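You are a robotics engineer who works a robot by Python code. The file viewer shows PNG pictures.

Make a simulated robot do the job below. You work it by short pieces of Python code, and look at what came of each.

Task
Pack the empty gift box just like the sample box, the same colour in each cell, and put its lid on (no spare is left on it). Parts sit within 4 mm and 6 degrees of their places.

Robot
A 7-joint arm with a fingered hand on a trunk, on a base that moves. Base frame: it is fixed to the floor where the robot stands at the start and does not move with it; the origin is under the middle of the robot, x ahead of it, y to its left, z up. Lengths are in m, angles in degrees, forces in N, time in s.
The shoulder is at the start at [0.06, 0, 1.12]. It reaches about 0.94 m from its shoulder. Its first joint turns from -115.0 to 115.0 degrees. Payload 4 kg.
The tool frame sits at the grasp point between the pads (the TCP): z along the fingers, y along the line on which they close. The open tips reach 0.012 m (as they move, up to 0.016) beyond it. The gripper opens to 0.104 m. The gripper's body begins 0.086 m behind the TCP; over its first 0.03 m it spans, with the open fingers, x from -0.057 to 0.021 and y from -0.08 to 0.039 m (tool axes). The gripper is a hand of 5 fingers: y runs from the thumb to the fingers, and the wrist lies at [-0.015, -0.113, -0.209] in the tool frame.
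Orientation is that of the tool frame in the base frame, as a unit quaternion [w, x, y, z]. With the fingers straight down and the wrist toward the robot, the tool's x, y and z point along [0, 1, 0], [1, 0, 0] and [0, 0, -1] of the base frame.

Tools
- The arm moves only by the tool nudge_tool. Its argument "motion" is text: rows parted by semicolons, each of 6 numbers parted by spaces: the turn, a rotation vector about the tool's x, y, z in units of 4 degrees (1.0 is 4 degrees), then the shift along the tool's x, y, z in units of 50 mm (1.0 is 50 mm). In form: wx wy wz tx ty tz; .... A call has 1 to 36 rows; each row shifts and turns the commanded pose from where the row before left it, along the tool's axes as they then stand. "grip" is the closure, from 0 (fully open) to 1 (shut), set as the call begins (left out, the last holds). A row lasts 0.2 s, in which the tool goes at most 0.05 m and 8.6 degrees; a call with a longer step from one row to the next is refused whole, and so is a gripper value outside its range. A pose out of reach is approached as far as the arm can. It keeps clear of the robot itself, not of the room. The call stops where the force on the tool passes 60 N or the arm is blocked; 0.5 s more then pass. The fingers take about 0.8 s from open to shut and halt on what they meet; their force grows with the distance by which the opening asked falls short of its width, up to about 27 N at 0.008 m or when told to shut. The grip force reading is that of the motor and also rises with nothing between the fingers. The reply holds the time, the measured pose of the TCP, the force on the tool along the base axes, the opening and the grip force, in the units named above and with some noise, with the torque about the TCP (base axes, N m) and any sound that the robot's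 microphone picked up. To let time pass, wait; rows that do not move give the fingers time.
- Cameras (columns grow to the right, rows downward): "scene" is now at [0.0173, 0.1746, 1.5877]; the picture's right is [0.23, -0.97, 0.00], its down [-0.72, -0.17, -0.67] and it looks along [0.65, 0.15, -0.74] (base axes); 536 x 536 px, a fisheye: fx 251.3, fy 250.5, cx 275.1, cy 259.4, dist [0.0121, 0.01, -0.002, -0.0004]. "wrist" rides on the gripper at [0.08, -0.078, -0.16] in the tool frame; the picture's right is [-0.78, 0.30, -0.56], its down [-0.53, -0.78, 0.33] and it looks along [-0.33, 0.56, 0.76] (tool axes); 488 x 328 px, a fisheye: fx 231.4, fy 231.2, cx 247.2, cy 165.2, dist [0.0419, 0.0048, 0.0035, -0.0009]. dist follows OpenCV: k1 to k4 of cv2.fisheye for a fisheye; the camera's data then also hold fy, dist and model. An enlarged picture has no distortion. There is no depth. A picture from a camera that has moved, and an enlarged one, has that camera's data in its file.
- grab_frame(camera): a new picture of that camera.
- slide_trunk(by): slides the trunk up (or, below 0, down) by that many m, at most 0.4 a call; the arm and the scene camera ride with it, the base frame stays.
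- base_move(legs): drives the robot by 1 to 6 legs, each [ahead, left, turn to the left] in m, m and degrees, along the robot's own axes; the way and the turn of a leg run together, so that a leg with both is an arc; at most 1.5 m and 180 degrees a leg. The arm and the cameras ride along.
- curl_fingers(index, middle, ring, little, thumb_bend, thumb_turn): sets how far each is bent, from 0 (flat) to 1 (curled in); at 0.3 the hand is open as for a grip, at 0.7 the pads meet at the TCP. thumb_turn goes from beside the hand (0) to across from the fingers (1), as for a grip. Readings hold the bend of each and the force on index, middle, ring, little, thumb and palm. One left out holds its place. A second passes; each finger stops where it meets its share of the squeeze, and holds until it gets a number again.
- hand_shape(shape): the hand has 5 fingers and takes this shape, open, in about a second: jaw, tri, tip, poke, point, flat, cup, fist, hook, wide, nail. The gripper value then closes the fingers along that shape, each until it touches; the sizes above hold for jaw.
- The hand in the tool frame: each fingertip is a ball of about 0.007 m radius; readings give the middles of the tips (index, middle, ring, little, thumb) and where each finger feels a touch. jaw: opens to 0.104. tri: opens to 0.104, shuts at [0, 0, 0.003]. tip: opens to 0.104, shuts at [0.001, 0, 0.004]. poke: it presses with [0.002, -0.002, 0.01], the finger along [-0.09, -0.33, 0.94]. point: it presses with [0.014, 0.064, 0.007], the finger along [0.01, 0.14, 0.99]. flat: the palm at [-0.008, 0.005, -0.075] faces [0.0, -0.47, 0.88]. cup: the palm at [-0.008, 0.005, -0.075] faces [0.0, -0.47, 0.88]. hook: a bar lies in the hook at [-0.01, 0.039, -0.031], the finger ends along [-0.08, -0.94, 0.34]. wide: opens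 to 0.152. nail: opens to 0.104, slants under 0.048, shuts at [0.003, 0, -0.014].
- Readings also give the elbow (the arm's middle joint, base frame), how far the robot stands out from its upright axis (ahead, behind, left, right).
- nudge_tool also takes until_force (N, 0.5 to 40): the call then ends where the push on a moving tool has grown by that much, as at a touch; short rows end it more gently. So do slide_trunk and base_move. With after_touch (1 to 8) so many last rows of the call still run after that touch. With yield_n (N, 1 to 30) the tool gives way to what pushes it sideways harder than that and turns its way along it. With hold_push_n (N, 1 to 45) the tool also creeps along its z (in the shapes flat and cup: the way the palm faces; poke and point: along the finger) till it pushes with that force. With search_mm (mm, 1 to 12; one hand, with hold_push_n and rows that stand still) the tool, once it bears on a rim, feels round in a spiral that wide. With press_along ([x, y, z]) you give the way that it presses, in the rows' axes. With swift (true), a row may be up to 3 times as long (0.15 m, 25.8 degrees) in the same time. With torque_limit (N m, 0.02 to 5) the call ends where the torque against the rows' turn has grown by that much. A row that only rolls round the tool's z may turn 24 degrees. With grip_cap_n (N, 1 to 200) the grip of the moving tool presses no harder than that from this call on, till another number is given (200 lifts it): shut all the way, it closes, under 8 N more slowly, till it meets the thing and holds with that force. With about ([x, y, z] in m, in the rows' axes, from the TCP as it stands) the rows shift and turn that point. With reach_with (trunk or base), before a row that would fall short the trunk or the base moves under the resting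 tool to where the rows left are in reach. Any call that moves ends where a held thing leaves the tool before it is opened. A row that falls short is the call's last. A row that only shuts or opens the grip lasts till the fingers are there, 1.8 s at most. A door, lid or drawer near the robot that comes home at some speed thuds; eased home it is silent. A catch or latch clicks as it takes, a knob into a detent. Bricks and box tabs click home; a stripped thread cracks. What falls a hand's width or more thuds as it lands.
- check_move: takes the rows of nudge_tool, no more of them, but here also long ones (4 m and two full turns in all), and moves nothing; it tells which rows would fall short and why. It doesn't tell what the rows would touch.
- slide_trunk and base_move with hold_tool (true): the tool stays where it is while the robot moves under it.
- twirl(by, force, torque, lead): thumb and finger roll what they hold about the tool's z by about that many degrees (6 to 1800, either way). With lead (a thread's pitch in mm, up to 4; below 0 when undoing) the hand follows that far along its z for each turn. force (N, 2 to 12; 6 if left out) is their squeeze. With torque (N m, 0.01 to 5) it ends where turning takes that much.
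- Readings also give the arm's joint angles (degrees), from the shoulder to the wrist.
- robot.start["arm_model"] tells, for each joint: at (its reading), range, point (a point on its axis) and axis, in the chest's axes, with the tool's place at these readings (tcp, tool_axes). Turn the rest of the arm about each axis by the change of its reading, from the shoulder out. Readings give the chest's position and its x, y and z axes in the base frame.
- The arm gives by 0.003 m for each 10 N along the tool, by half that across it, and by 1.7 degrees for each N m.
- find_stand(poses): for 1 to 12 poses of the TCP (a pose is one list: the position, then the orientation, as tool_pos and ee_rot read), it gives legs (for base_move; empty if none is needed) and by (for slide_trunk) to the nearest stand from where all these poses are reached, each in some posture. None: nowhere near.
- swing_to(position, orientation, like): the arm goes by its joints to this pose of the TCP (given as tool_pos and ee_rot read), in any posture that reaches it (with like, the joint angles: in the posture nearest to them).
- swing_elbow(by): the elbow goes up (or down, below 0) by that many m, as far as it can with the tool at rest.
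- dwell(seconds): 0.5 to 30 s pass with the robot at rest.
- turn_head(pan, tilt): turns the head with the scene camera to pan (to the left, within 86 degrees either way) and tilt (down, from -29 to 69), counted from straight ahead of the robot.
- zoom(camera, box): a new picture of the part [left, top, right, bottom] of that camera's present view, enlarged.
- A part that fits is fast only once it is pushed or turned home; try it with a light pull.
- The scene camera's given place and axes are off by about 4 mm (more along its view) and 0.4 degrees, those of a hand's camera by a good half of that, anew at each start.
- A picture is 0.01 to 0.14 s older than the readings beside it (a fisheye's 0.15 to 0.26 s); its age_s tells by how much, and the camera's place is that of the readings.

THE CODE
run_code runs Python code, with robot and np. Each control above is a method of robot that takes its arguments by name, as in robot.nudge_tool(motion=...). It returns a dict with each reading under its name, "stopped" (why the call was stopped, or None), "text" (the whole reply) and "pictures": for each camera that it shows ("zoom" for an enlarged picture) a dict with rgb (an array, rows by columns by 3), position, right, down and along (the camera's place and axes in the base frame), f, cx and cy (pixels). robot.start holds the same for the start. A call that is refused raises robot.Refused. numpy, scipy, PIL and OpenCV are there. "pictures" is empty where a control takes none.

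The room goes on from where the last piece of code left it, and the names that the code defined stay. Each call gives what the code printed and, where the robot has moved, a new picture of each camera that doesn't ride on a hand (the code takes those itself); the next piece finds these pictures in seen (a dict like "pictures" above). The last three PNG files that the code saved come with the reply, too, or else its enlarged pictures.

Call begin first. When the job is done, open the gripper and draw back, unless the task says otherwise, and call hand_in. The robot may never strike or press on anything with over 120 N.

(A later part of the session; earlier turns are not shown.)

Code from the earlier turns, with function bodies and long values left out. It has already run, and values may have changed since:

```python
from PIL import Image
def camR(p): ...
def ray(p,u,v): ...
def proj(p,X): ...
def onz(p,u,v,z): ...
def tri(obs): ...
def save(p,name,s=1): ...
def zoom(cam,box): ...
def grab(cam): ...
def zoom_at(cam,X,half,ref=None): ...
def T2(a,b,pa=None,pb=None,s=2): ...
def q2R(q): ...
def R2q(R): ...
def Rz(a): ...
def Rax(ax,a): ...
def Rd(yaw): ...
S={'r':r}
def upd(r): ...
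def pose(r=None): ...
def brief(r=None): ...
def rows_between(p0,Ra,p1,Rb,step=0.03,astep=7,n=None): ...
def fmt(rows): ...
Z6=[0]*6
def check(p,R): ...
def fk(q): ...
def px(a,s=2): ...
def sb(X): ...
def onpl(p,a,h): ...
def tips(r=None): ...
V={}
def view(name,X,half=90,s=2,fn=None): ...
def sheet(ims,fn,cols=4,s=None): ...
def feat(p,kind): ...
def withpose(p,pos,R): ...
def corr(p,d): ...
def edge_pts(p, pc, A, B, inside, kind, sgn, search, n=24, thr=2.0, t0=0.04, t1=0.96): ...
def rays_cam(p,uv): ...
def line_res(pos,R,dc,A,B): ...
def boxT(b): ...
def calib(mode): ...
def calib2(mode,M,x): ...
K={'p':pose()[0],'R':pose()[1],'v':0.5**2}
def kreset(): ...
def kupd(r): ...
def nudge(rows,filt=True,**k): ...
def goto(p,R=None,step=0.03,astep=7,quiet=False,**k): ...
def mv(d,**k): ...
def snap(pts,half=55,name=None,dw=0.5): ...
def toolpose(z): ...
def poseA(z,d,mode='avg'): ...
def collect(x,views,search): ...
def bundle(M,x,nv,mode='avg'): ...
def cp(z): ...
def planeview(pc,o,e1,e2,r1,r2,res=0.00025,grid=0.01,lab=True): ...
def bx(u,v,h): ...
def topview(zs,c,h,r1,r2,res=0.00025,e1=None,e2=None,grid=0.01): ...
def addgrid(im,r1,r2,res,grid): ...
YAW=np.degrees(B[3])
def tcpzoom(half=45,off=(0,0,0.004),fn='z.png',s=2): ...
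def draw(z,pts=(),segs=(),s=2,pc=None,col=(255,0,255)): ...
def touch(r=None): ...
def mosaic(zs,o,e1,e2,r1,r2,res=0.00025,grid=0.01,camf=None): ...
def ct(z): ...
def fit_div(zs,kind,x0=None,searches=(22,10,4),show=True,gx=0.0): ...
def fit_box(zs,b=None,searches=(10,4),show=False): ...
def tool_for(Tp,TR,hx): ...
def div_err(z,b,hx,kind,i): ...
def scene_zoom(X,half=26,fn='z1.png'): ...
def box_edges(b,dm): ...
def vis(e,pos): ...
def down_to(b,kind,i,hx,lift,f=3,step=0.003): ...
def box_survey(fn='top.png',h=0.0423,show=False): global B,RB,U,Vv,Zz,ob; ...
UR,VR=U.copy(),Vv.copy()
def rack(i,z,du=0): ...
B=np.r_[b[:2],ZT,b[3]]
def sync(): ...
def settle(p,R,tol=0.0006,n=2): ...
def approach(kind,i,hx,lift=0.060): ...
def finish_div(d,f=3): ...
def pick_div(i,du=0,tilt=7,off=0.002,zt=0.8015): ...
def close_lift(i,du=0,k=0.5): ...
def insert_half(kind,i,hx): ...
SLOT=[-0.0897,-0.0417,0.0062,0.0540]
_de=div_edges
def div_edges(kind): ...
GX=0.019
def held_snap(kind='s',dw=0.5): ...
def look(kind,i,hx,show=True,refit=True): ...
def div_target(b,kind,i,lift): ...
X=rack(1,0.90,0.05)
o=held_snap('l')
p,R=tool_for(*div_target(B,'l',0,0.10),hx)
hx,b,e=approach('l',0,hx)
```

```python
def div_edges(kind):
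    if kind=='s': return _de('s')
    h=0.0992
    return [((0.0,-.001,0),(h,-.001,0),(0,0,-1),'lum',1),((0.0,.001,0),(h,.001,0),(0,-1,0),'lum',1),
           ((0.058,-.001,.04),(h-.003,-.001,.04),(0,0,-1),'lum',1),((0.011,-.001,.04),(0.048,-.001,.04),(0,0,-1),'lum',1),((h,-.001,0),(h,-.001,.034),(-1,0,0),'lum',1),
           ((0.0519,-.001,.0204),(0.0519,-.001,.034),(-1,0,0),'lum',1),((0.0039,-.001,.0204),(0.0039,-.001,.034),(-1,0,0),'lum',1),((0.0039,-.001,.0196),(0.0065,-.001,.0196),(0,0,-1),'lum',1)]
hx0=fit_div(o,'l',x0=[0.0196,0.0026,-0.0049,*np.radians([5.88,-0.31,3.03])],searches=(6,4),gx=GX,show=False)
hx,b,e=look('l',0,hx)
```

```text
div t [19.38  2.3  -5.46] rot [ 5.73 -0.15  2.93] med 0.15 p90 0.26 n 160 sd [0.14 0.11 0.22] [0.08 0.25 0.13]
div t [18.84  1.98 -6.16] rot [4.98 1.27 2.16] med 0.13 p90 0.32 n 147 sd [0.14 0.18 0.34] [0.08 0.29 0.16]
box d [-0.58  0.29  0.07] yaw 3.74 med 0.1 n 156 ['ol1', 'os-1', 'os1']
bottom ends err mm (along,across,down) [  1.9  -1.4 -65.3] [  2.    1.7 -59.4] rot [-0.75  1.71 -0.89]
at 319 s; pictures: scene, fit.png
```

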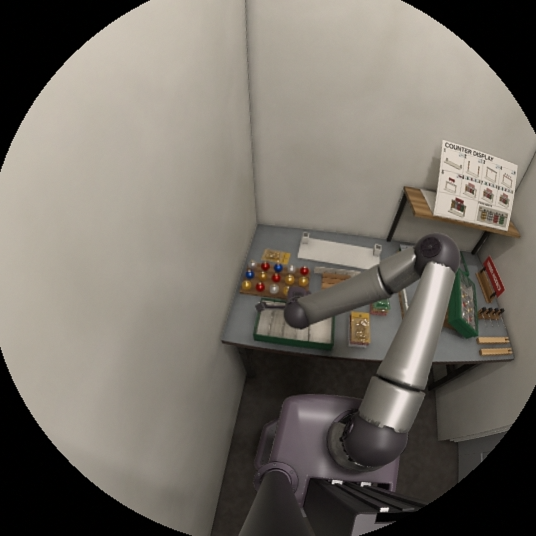

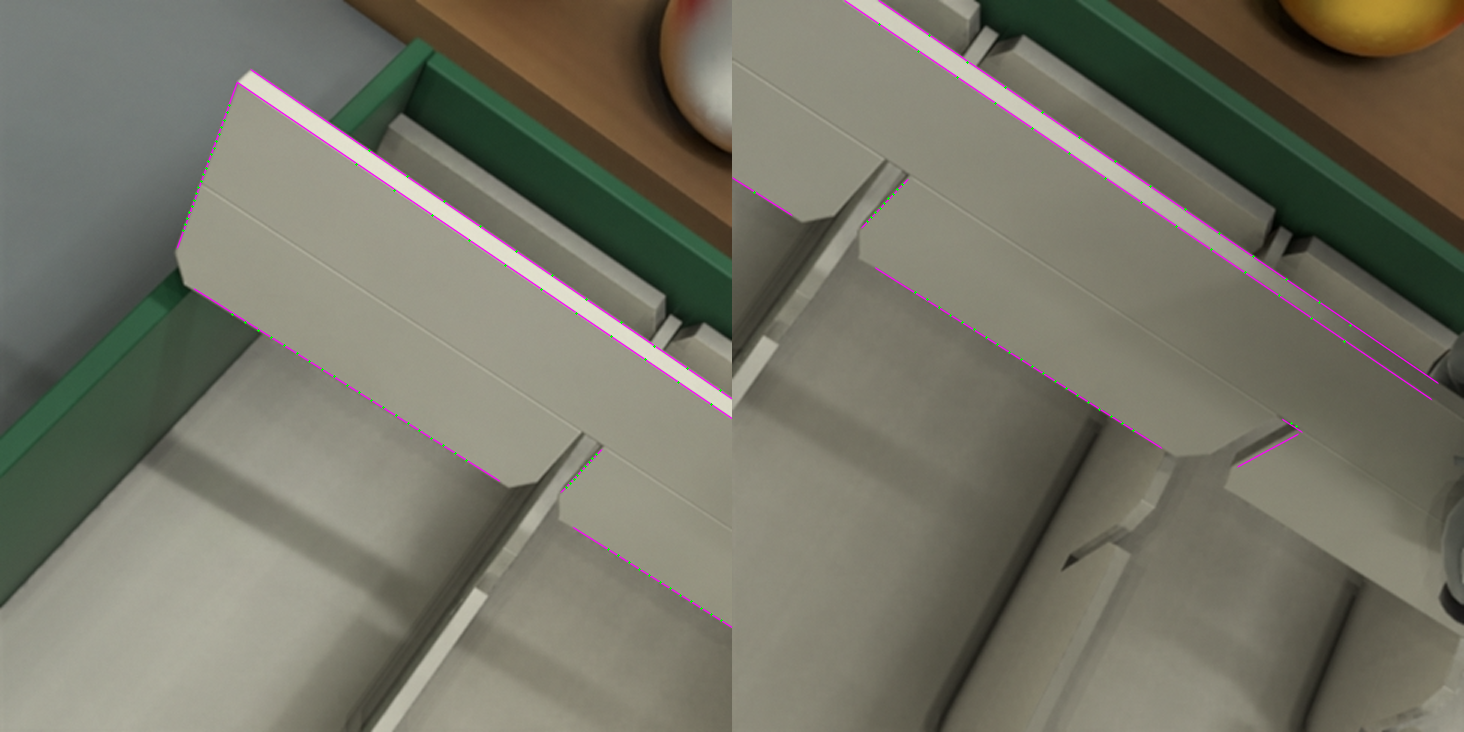

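```python
def look(kind,i,hx,show=True,refit=True):
    o=held_snap(kind)
    ob_=snap([bx(-0.12,-0.05,0.05),bx(-0.12,0.06,0.05),bx(0.0,-0.06,0.05),bx(0.0,0.06,0.05),bx(0.11,0,0.05)],62,dw=0)
    if refit: hx=fit_div(o,kind,x0=hx,searches=(10,8,4),show=show,gx=0 if kind=='s' else GX)
    b=fit_box(ob_+o[:1],show=False); S['o']=o
    e=div_err(o[0],b,hx,kind,i)
    K['p'],K['R']=[a.copy() for a in toolpose(o[0])]; K['v']=0.1
    return hx,b,e
hx,b,e=look('l',0,hx)
p,R=tool_for(*div_target(b,'l',0,0.059),hx); r1=rows_between(K['p'],K['R'],p,R,0.002,0.7)
p2,R2=tool_for(*div_target(b,'l',0,0.044),hx); r2=rows_between(p,R,p2,R2,0.003,1)
r=nudge(r1+r2,until_force=3); touch(); print(r['stopped'])
hx,b,e=look('l',0,hx)
```

```text
div t [18.77  2.38 -5.44] rot [5.06 1.57 1.96] med 0.15 p90 0.56 n 158 sd [0.13 0.13 0.24] [0.08 0.26 0.14]
box d [-0.59  0.3   0.06] yaw 3.73 med 0.1 n 156 ['ol1', 'os-1', 'os1']
bottom ends err mm (along,across,down) [  2.   -1.4 -65.1] [  2.2   2.5 -58.2] rot [-0.66  2.   -1.11]
touch [[0.0083, 0.0021, 0.004], [-0.0086, 0.0025, 0.0024], None, None, [-0.0002, 0.0002, 0.0026]] ff [5.2, 5.4, 0.1, 0.0, 10.5, 0.0] F [0.2, -0.2, -0.3] w 0.0 p [0.4711, 0.6809, 0.8429]
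None
div t [18.89  2.02 -5.77] rot [4.82 1.03 2.24] med 0.2 p90 0.51 n 159 sd [0.13 0.13 0.25] [0.09 0.26 0.14]
box d [ 0.51 -0.55  0.34] yaw 3.8 med 0.1 n 178 ['ol-1', 'ol1', 'os-1', 'os1']
bottom ends err mm (along,across,down) [ -0.3   0.2 -42.9] [ -0.2  -0.2 -45.5] rot [-0.13 -0.73  0.13]
at 322 s; pictures: scene, fit.png
```

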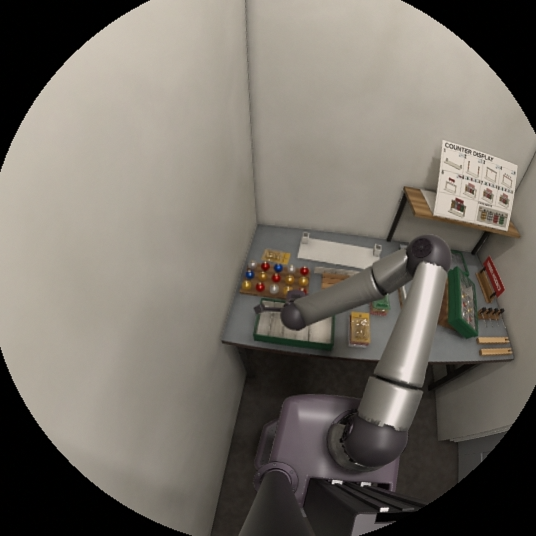

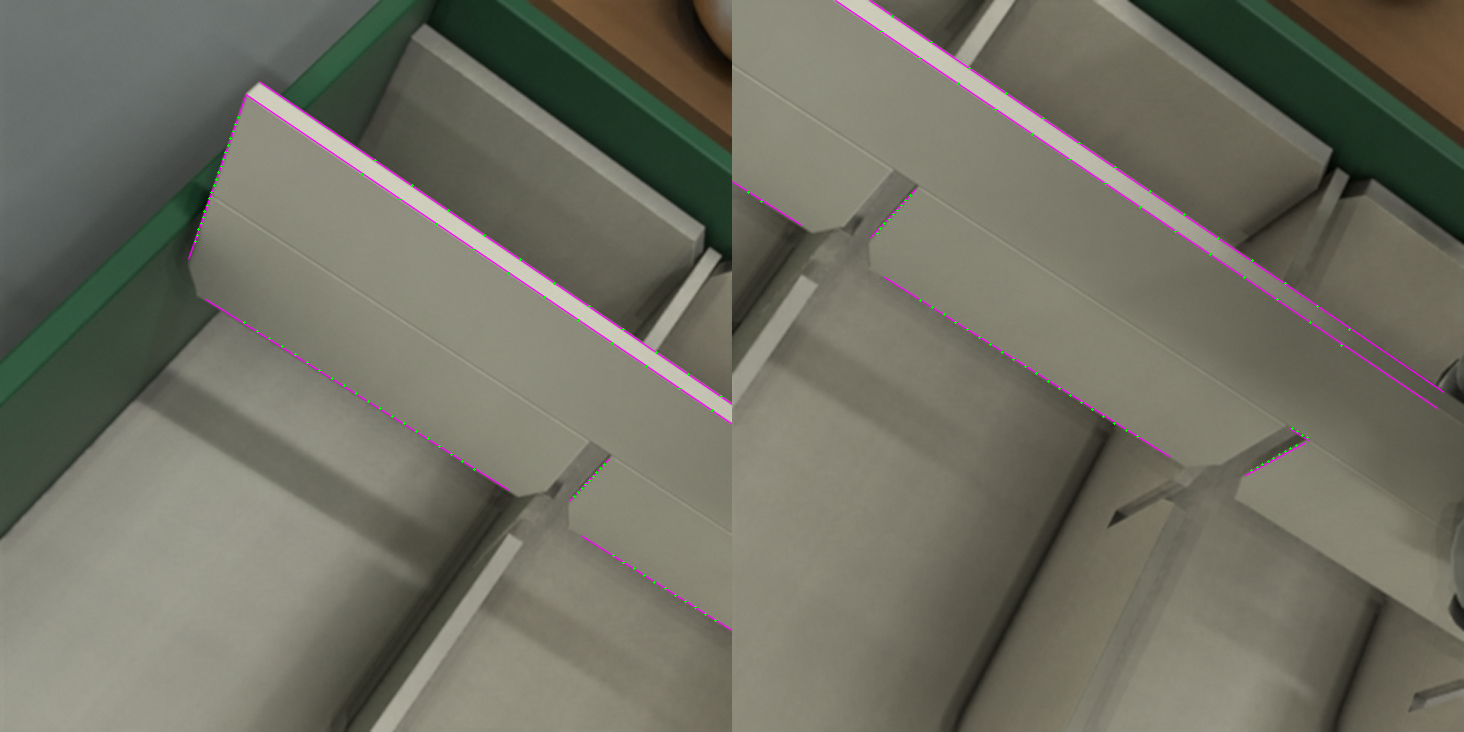

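```python
p,R=tool_for(*div_target(b,'l',0,0.042),hx); r1=rows_between(K['p'],K['R'],p,R,0.002,0.7)
p2,R2=tool_for(*div_target(b,'l',0,0.022),hx); r2=rows_between(p,R,p2,R2,0.002,1)
r=nudge(r1+r2,until_force=3); print(r['stopped']); nudge([Z6]*2); touch()
hx,b,e=look('l',0,hx)
```

```text
None
touch [[0.0101, 0.0008, 0.0034], [-0.0076, 0.0003, 0.003], None, None, [-0.0013, -0.0011, 0.0037]] ff [4.4, 6.1, 0.0, 0.0, 10.4, 0.0] F [0.12, 0.11, -0.11] w 0.0 p [0.4692, 0.6787, 0.8201]
div t [19.31  1.67 -5.85] rot [4.5  0.02 2.21] med 0.12 p90 0.78 n 148 sd [0.14 0.17 0.31] [0.09 0.28 0.15]
box d [ 0.03 -0.68 -0.2 ] yaw 3.8 med 0.1 n 142 ['ol-1', 'ol1', 'os-1', 'os1']
bottom ends err mm (along,across,down) [ -0.8  -0.2 -20.9] [ -0.7  -0.8 -23.7] rot [-0.68 -0.82  0.15]
at 326 s; pictures: scene, fit.png
```

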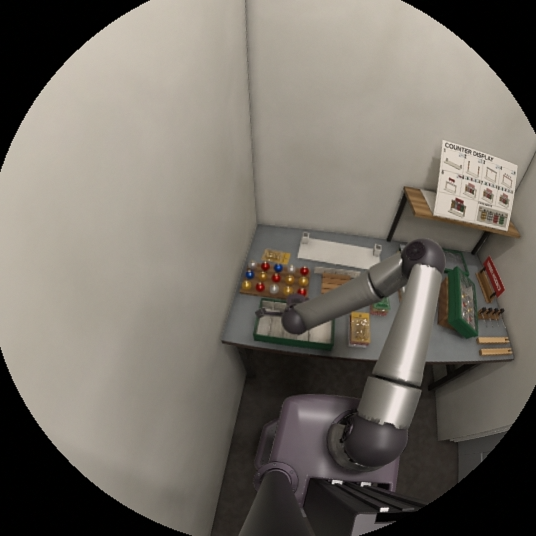

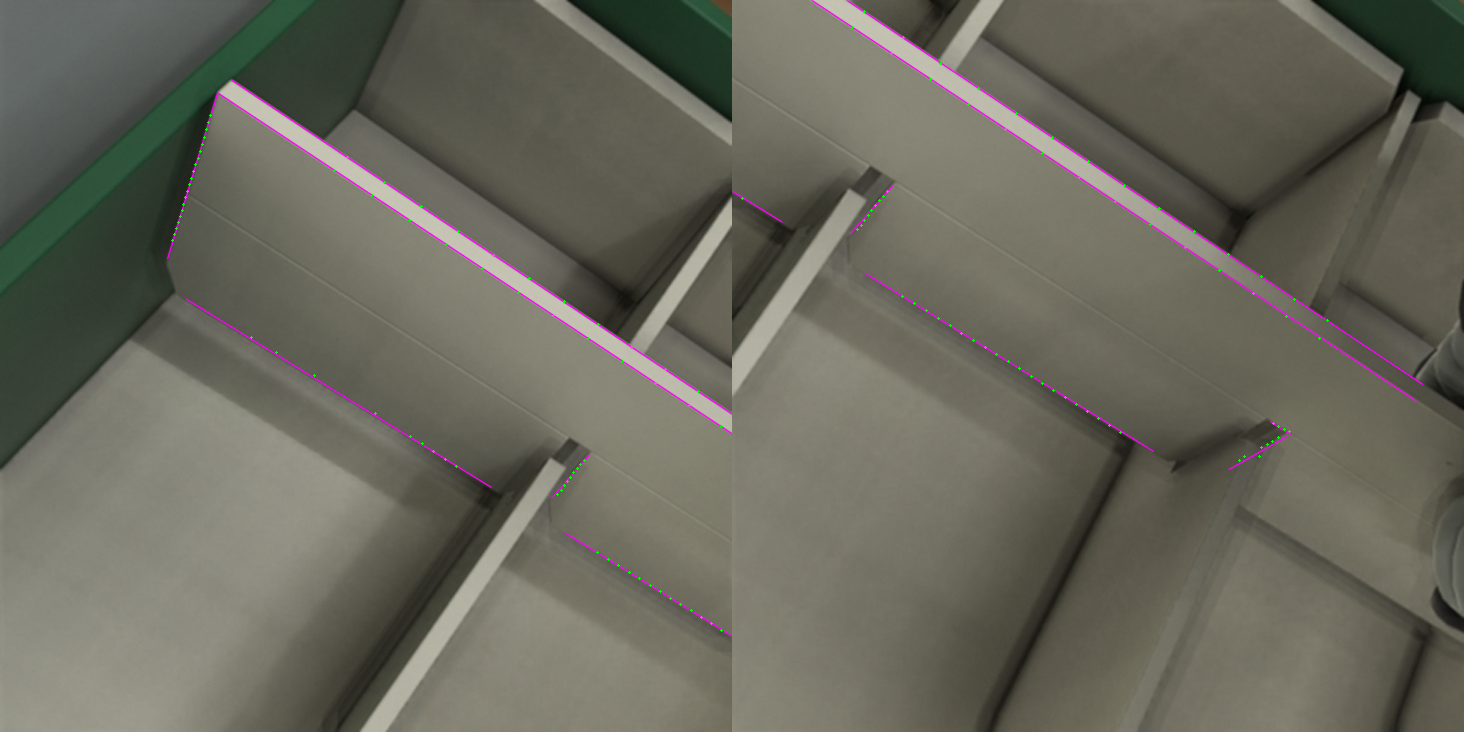

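```python
finish_div(0.0240)
if S['r']['tool_pos'][2]<0.801:
    nudge([Z6]*4,grip=0.90); touch()
    mv([0,0,0.03],step=0.006,quiet=True); touch()
    goto(bx(0.01,0.04,0.15),Rd(YAW+55),quiet=True)
    o=box_survey()
```

```text
STOPPED stopped in row 9: the force on the tool changed by as much as was asked; the commanded pose now lies on the row's line, as far along as the tool got
t329 p [0.4704 0.6792 0.7977] yaw 6.0 z [ 0.09  -0.008 -0.996] F [-0.5, -0.4, -0.1] T [-0.01, 0.01, 0.01] w 0.0 gf 11.7 ff [4.4, 6.1, 0.0, 0.0, 10.7, 0.0] stop stopped in row 9: the force on the tool changed by as much as was asked; the commanded pose now lies on the row's line, as far along as the tool got
touch [[0.0102, 0.0015, 0.0034], [-0.0077, 0.0002, 0.0031], None, None, [0.0002, 0.0002, 0.0036]] ff [4.4, 6.1, 0.0, 0.1, 10.5, 0.0] F [-0.24, -0.11, 0.25] w 0.0 p [0.4704, 0.6791, 0.7977]
touch None ff [0.1, 0.0, 0.0, 0.1, 0.0, 0.0] F [0.07, 0.07, -0.08] w 0.0103 p [0.4704, 0.6791, 0.7977]
touch None ff [0.0, 0.1, 0.0, 0.0, 0.1, 0.1] F [-0.5, -0.3, -0.3] w 0.0103 p [0.4701, 0.679, 0.8291]
box d [-0.09 -0.35 -0.24] yaw 3.77 med 0.09 n 215 ['ol-1', 'ol1', 'os-1', 'os1']
at 336 s; pictures: scene, top.png
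```

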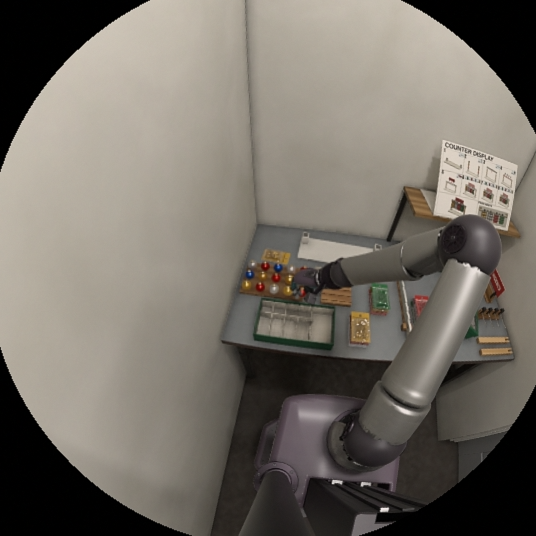

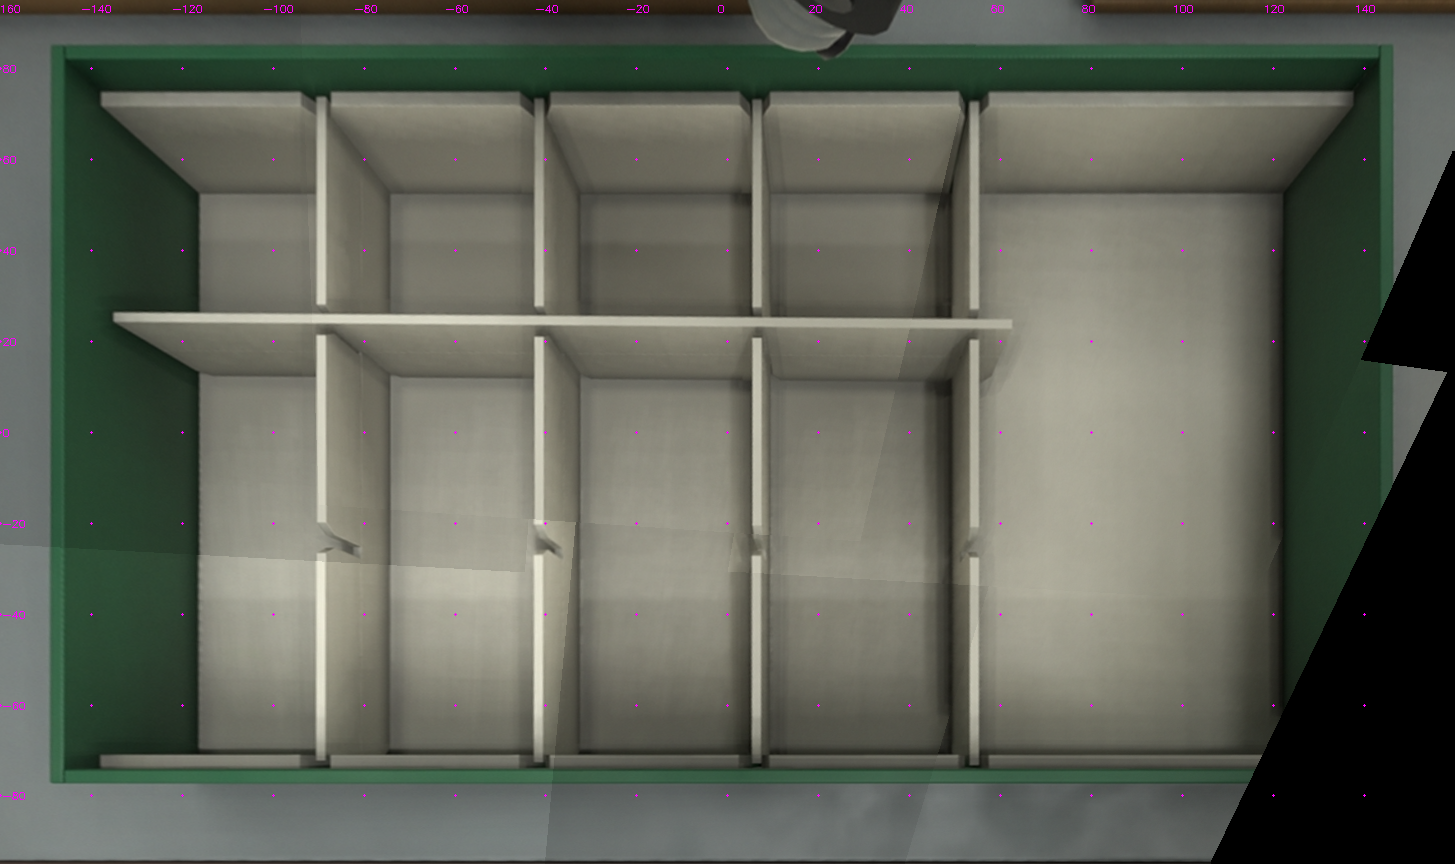

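```python
pick_div(5,du=GX,tilt=5,off=0.0,zt=0.802)
close_lift(5,du=GX)
X=rack(1,0.90,0.05); goto(X,K['R'],step=0.015,quiet=True); touch()
o=held_snap('l'); hx=fit_div(o,'l',x0=[GX,0.001,-0.005,np.radians(5),0,np.radians(1)],searches=(34,12,8,4),gx=GX)
```

```text
e [ 0.2826 -0.2656  0.1082]
touch None ff [0.0, 0.0, 0.0, 0.0, 0.0, 0.0] F [-0.11, 0.25, -0.05] w 0.0103 p [0.7293, 0.5109, 0.8038]
rel [-0.5408  0.8344 -3.1538]
touch [[0.0079, 0.0014, 0.0027], [-0.0089, 0.0017, 0.0024], None, None, [0.0002, 0.0004, 0.0033]] ff [5.0, 5.4, 0.0, 0.0, 10.7, 0.1] F [-0.27, -0.1, -0.06] w 0.0 p [0.7284, 0.5103, 0.8031]
touch [[0.0087, 0.0022, 0.0036], [-0.0088, 0.0022, 0.0031], None, None, [-0.0004, 0.0005, 0.0031]] ff [5.3, 5.4, 0.0, 0.1, 10.7, 0.0] F [1.4, -0.7, 0.3] w 0.0 p [0.7292, 0.5103, 0.8311]
touch [[0.0076, 0.0019, 0.0032], [-0.0097, 0.0009, 0.0036], None, None, [-0.0013, -0.0018, 0.0031]] ff [5.2, 5.7, 0.0, 0.1, 10.9, 0.0] F [-0.7, 0.5, 0.4] w 0.0 p [0.7278, 0.5109, 0.9199]
touch [[0.0086, 0.0023, 0.0033], [-0.0089, 0.0007, 0.0035], None, None, [-0.0011, 0.0001, 0.003]] ff [5.1, 5.8, 0.0, 0.1, 10.8, 0.0] F [0.1, -0.2, 0.9] w 0.0 p [0.6179, 0.4709, 0.8997]
div t [17.82  1.66 -4.8 ] rot [6.26 0.11 1.41] med 0.15 p90 0.47 n 163 sd [0.13 0.11 0.22] [0.08 0.26 0.13]
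at 355 s; pictures: scene, fit.png
```

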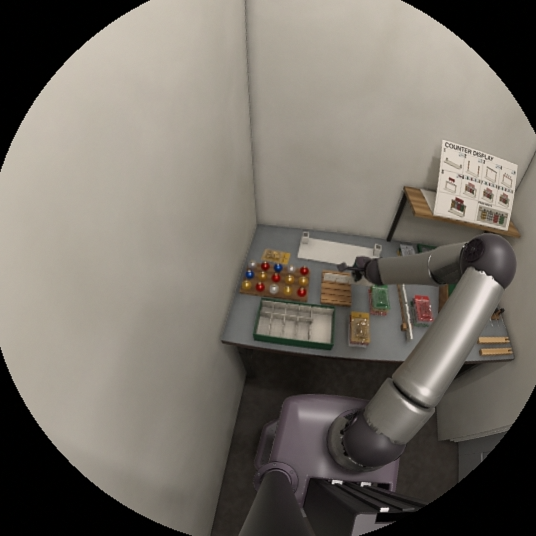

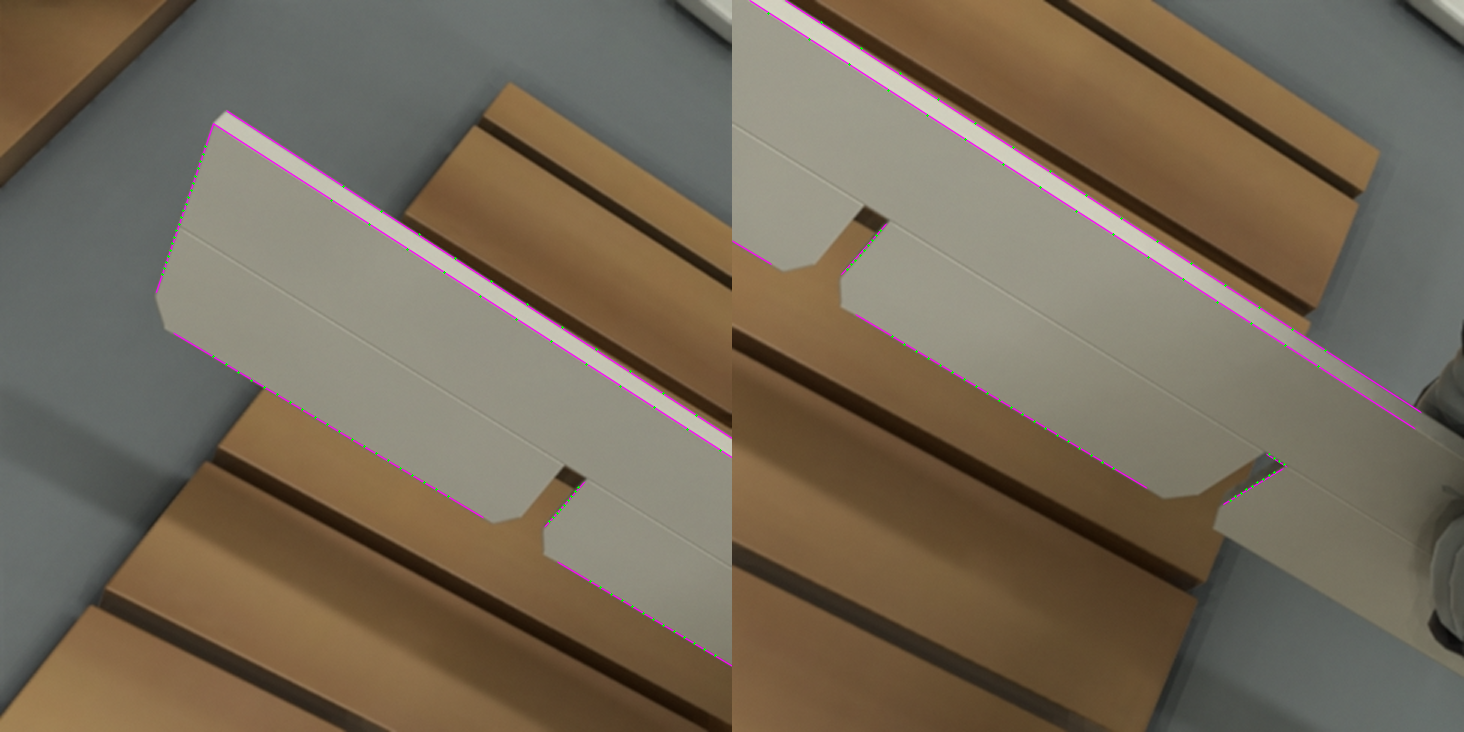

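```python
p,R=tool_for(*div_target(B,'l',1,0.10),hx); goto(p,R,step=0.012,astep=2,quiet=True)
hx,b,e=approach('l',1,hx); print(S['r']['joint angles'])
p,R=tool_for(*div_target(b,'l',1,0.059),hx); r1=rows_between(K['p'],K['R'],p,R,0.002,0.7)
p2,R2=tool_for(*div_target(b,'l',1,0.044),hx); r2=rows_between(p,R,p2,R2,0.003,1)
r=nudge(r1+r2,until_force=3); touch(); print(r['stopped'])
hx,b,e=look('l',1,hx)
```

```text
touch [[0.0076, 0.002, 0.0035], [-0.0082, 0.0011, 0.0032], None, None, [-0.001, -0.0018, 0.0027]] ff [4.8, 6.5, 0.0, 0.1, 11.4, 0.1] F [0.1, -0.1, 0.6] w 0.0 p [0.4223, 0.6775, 0.8582]
div t [17.82  1.47 -4.79] rot [5.7  0.01 1.16] med 0.16 p90 0.52 n 159 sd [0.13 0.12 0.24] [0.08 0.26 0.13]
box d [0.63 0.06 0.23] yaw 3.78 med 0.17 n 233 ['il-1', 'ol1', 'os-1', 'os1']
bottom ends err mm (along,across,down) [ -1.2  -1.  -59. ] [ -1.2   0.2 -59.2] rot [-0.75 -0.07 -0.34]
[2.6, 56.4, 45.4, 128.3, 46.4, -60.7, -41.9]
touch [[0.0079, 0.0009, 0.0032], [-0.0098, 0.0019, 0.0035], None, None, [-0.0004, -0.001, 0.0044]] ff [4.8, 6.1, 0.0, 0.0, 11.0, 0.0] F [0.4, 0.1, -0.1] w 0.0 p [0.4228, 0.6794, 0.8432]
None
div t [17.95  1.17 -4.55] rot [ 4.23 -0.19  1.27] med 0.19 p90 0.55 n 159 sd [0.14 0.12 0.24] [0.08 0.27 0.13]
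box d [1.44 0.06 0.32] yaw 3.71 med 0.14 n 216 ['il-1', 'ol1', 'os-1', 'os1']
bottom ends err mm (along,across,down) [  0.2   1.5 -42.3] [  0.2   0.6 -43.1] rot [-1.63 -0.23  0.24]
at 366 s; pictures: scene, fit.png
```

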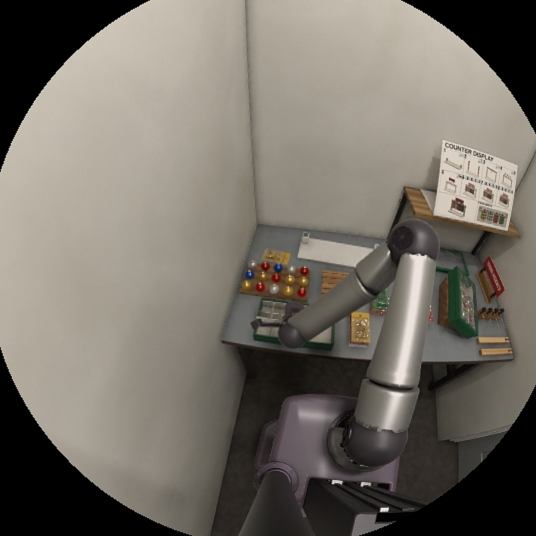

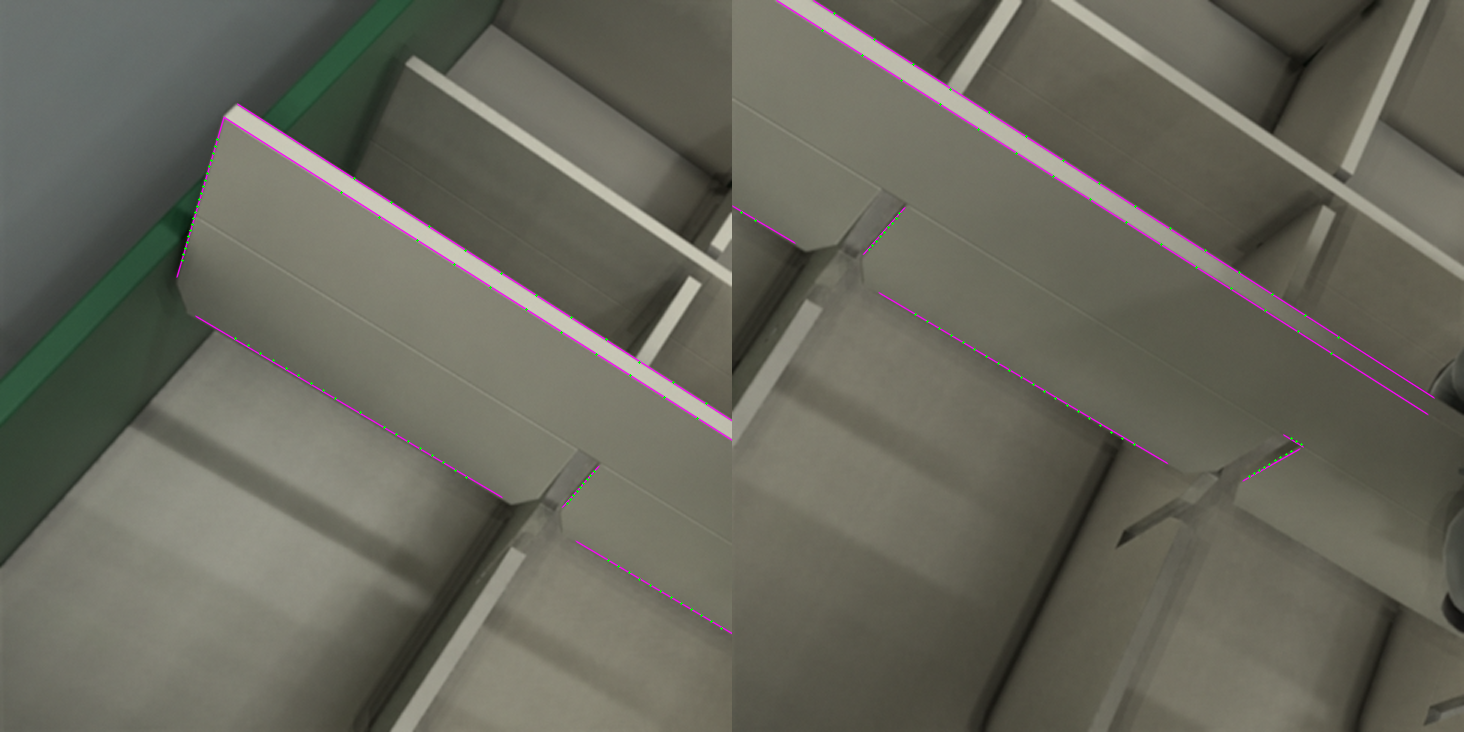

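```python
p,R=tool_for(*div_target(b,'l',1,0.042),hx); r1=rows_between(K['p'],K['R'],p,R,0.002,0.7)
p2,R2=tool_for(*div_target(b,'l',1,0.022),hx); r2=rows_between(p,R,p2,R2,0.002,1)
r=nudge(r1+r2,until_force=3); print(r['stopped']); nudge([Z6]*2); touch()
hx,b,e=look('l',1,hx)
```

```text
None
touch [[0.0083, 0.0017, 0.0029], [-0.0092, 0.0007, 0.0028], None, None, [-0.0012, -0.0006, 0.0028]] ff [5.1, 5.8, 0.0, 0.1, 10.8, 0.1] F [0.22, 0.01, -0.13] w 0.0 p [0.4224, 0.6788, 0.8204]
div t [18.54  1.79 -3.79] rot [ 4.46 -0.7   1.94] med 0.21 p90 1.34 n 124 sd [0.16 0.14 0.27] [0.14 0.28 0.15]
box d [ 0.69 -0.44 -1.2 ] yaw 3.71 med 0.15 n 205 ['il-1', 'ol1', 'os-1', 'os1']
bottom ends err mm (along,across,down) [  0.7   0.5 -20.6] [  0.7  -1.  -23.1] rot [ 0.37 -0.71  0.45]
at 370 s; pictures: scene, fit.png
```

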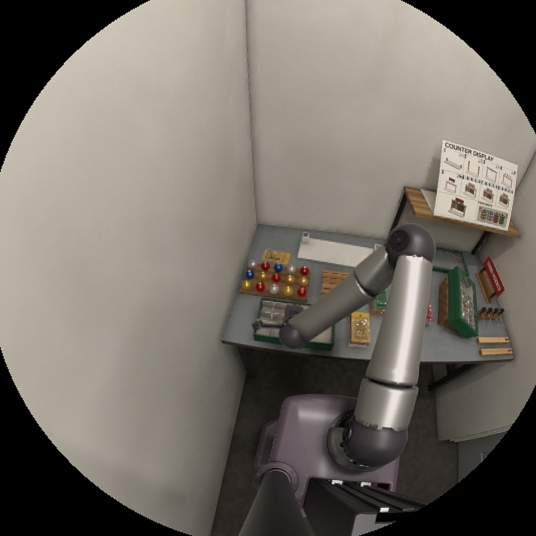

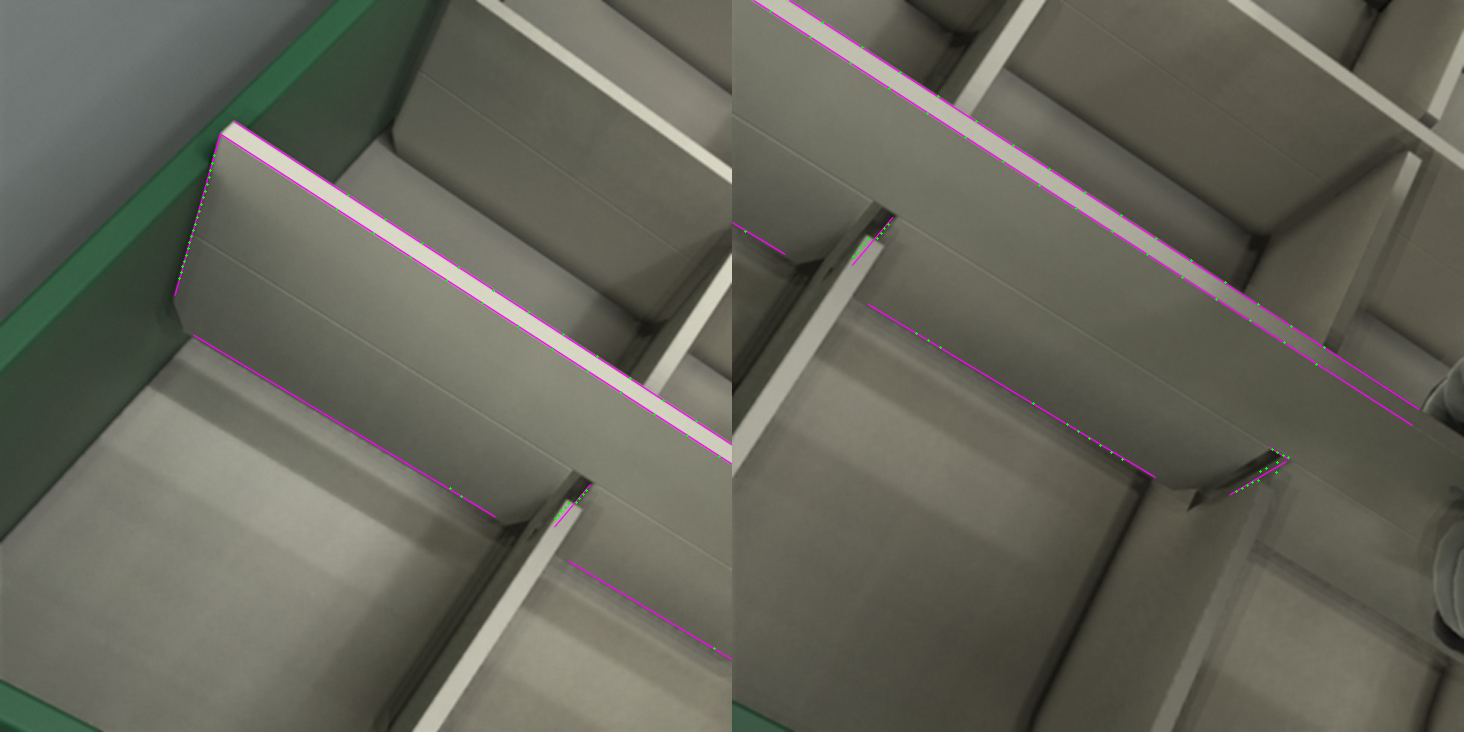

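```python
finish_div(0.0235)
if S['r']['tool_pos'][2]<0.802:
    nudge([Z6]*4,grip=0.90); touch()
    mv([0,0,0.03],step=0.006,quiet=True); touch()
    goto(bx(0.01,0.04,0.15),Rd(YAW+55),quiet=True)
    o=box_survey()
```

```text
touch [[0.0086, 0.0014, 0.0028], [-0.0088, 0.0014, 0.0033], None, None, [-0.0012, -0.0009, 0.0027]] ff [5.0, 6.0, 0.0, 0.1, 11.2, 0.0] F [-0.33, -0.75, 0.68] w 0.0 p [0.4226, 0.679, 0.7988]
touch None ff [0.1, 0.0, 0.0, 0.0, 0.1, 0.0] F [-0.05, 0.1, 0.6] w 0.0106 p [0.4237, 0.6791, 0.7983]
touch None ff [0.0, 0.0, 0.0, 0.0, 0.0, 0.0] F [-0.7, 0.2, -0.1] w 0.0106 p [0.4223, 0.6795, 0.828]
box d [-0.62  1.21  0.12] yaw 3.78 med 0.1 n 219 ['ol-1', 'ol1', 'os-1', 'os1']
at 379 s; pictures: scene, top.png
```

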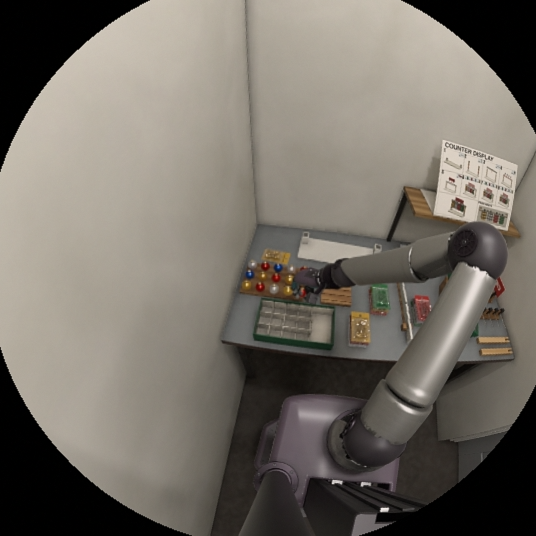

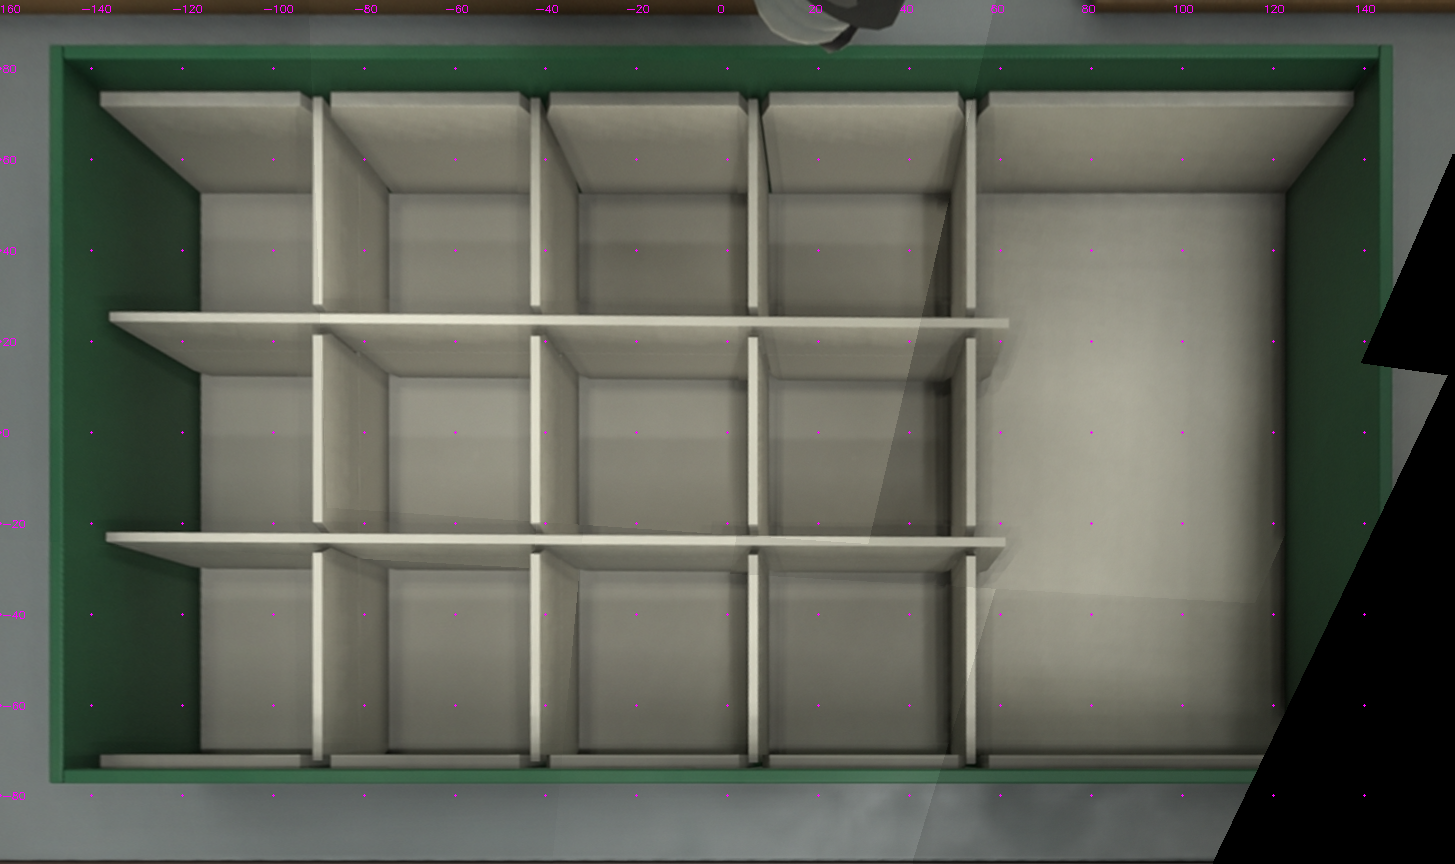

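```python
TRY=np.array([0.645,0.765,0.80])
def tr(u,v,z): X=TRY+UR*u+VR*v; X[2]=z; return X
tp_=[tr(u,v,0.80) for u in(-0.09,0,0.09) for v in(-0.03,0.04)]+[tr(-0.04,0.14,0.77)]
goto([0.60,0.66,0.93],Rd(15),quiet=True); snap(tp_,42,'t0'); print(S['r']['joint angles'],S['r']['elbow'])
goto([0.72,0.76,0.93],Rd(60),quiet=True); snap(tp_,42,'t1'); print(S['r']['joint angles'],S['r']['elbow'],S['r']['stopped'])
for i,n in enumerate(['t0','t1']):
    Image.fromarray(mosaic(V[n],tr(0,0,0.813),UR,VR,(-0.16,0.16),(-0.09,0.19),0.00025,0.02)).save(f'z{i}.png')
```

```text
[-28.0, 41.4, -11.6, 98.4, 44.4, 5.4, -36.4] [0.2654, 0.5709, 1.4046]
[-16.0, 66.5, 2.5, 47.2, 33.8, 42.8, -64.1] [0.3683, 0.5501, 1.2803] None
at 384 s; pictures: scene, z0.png, z1.png
```

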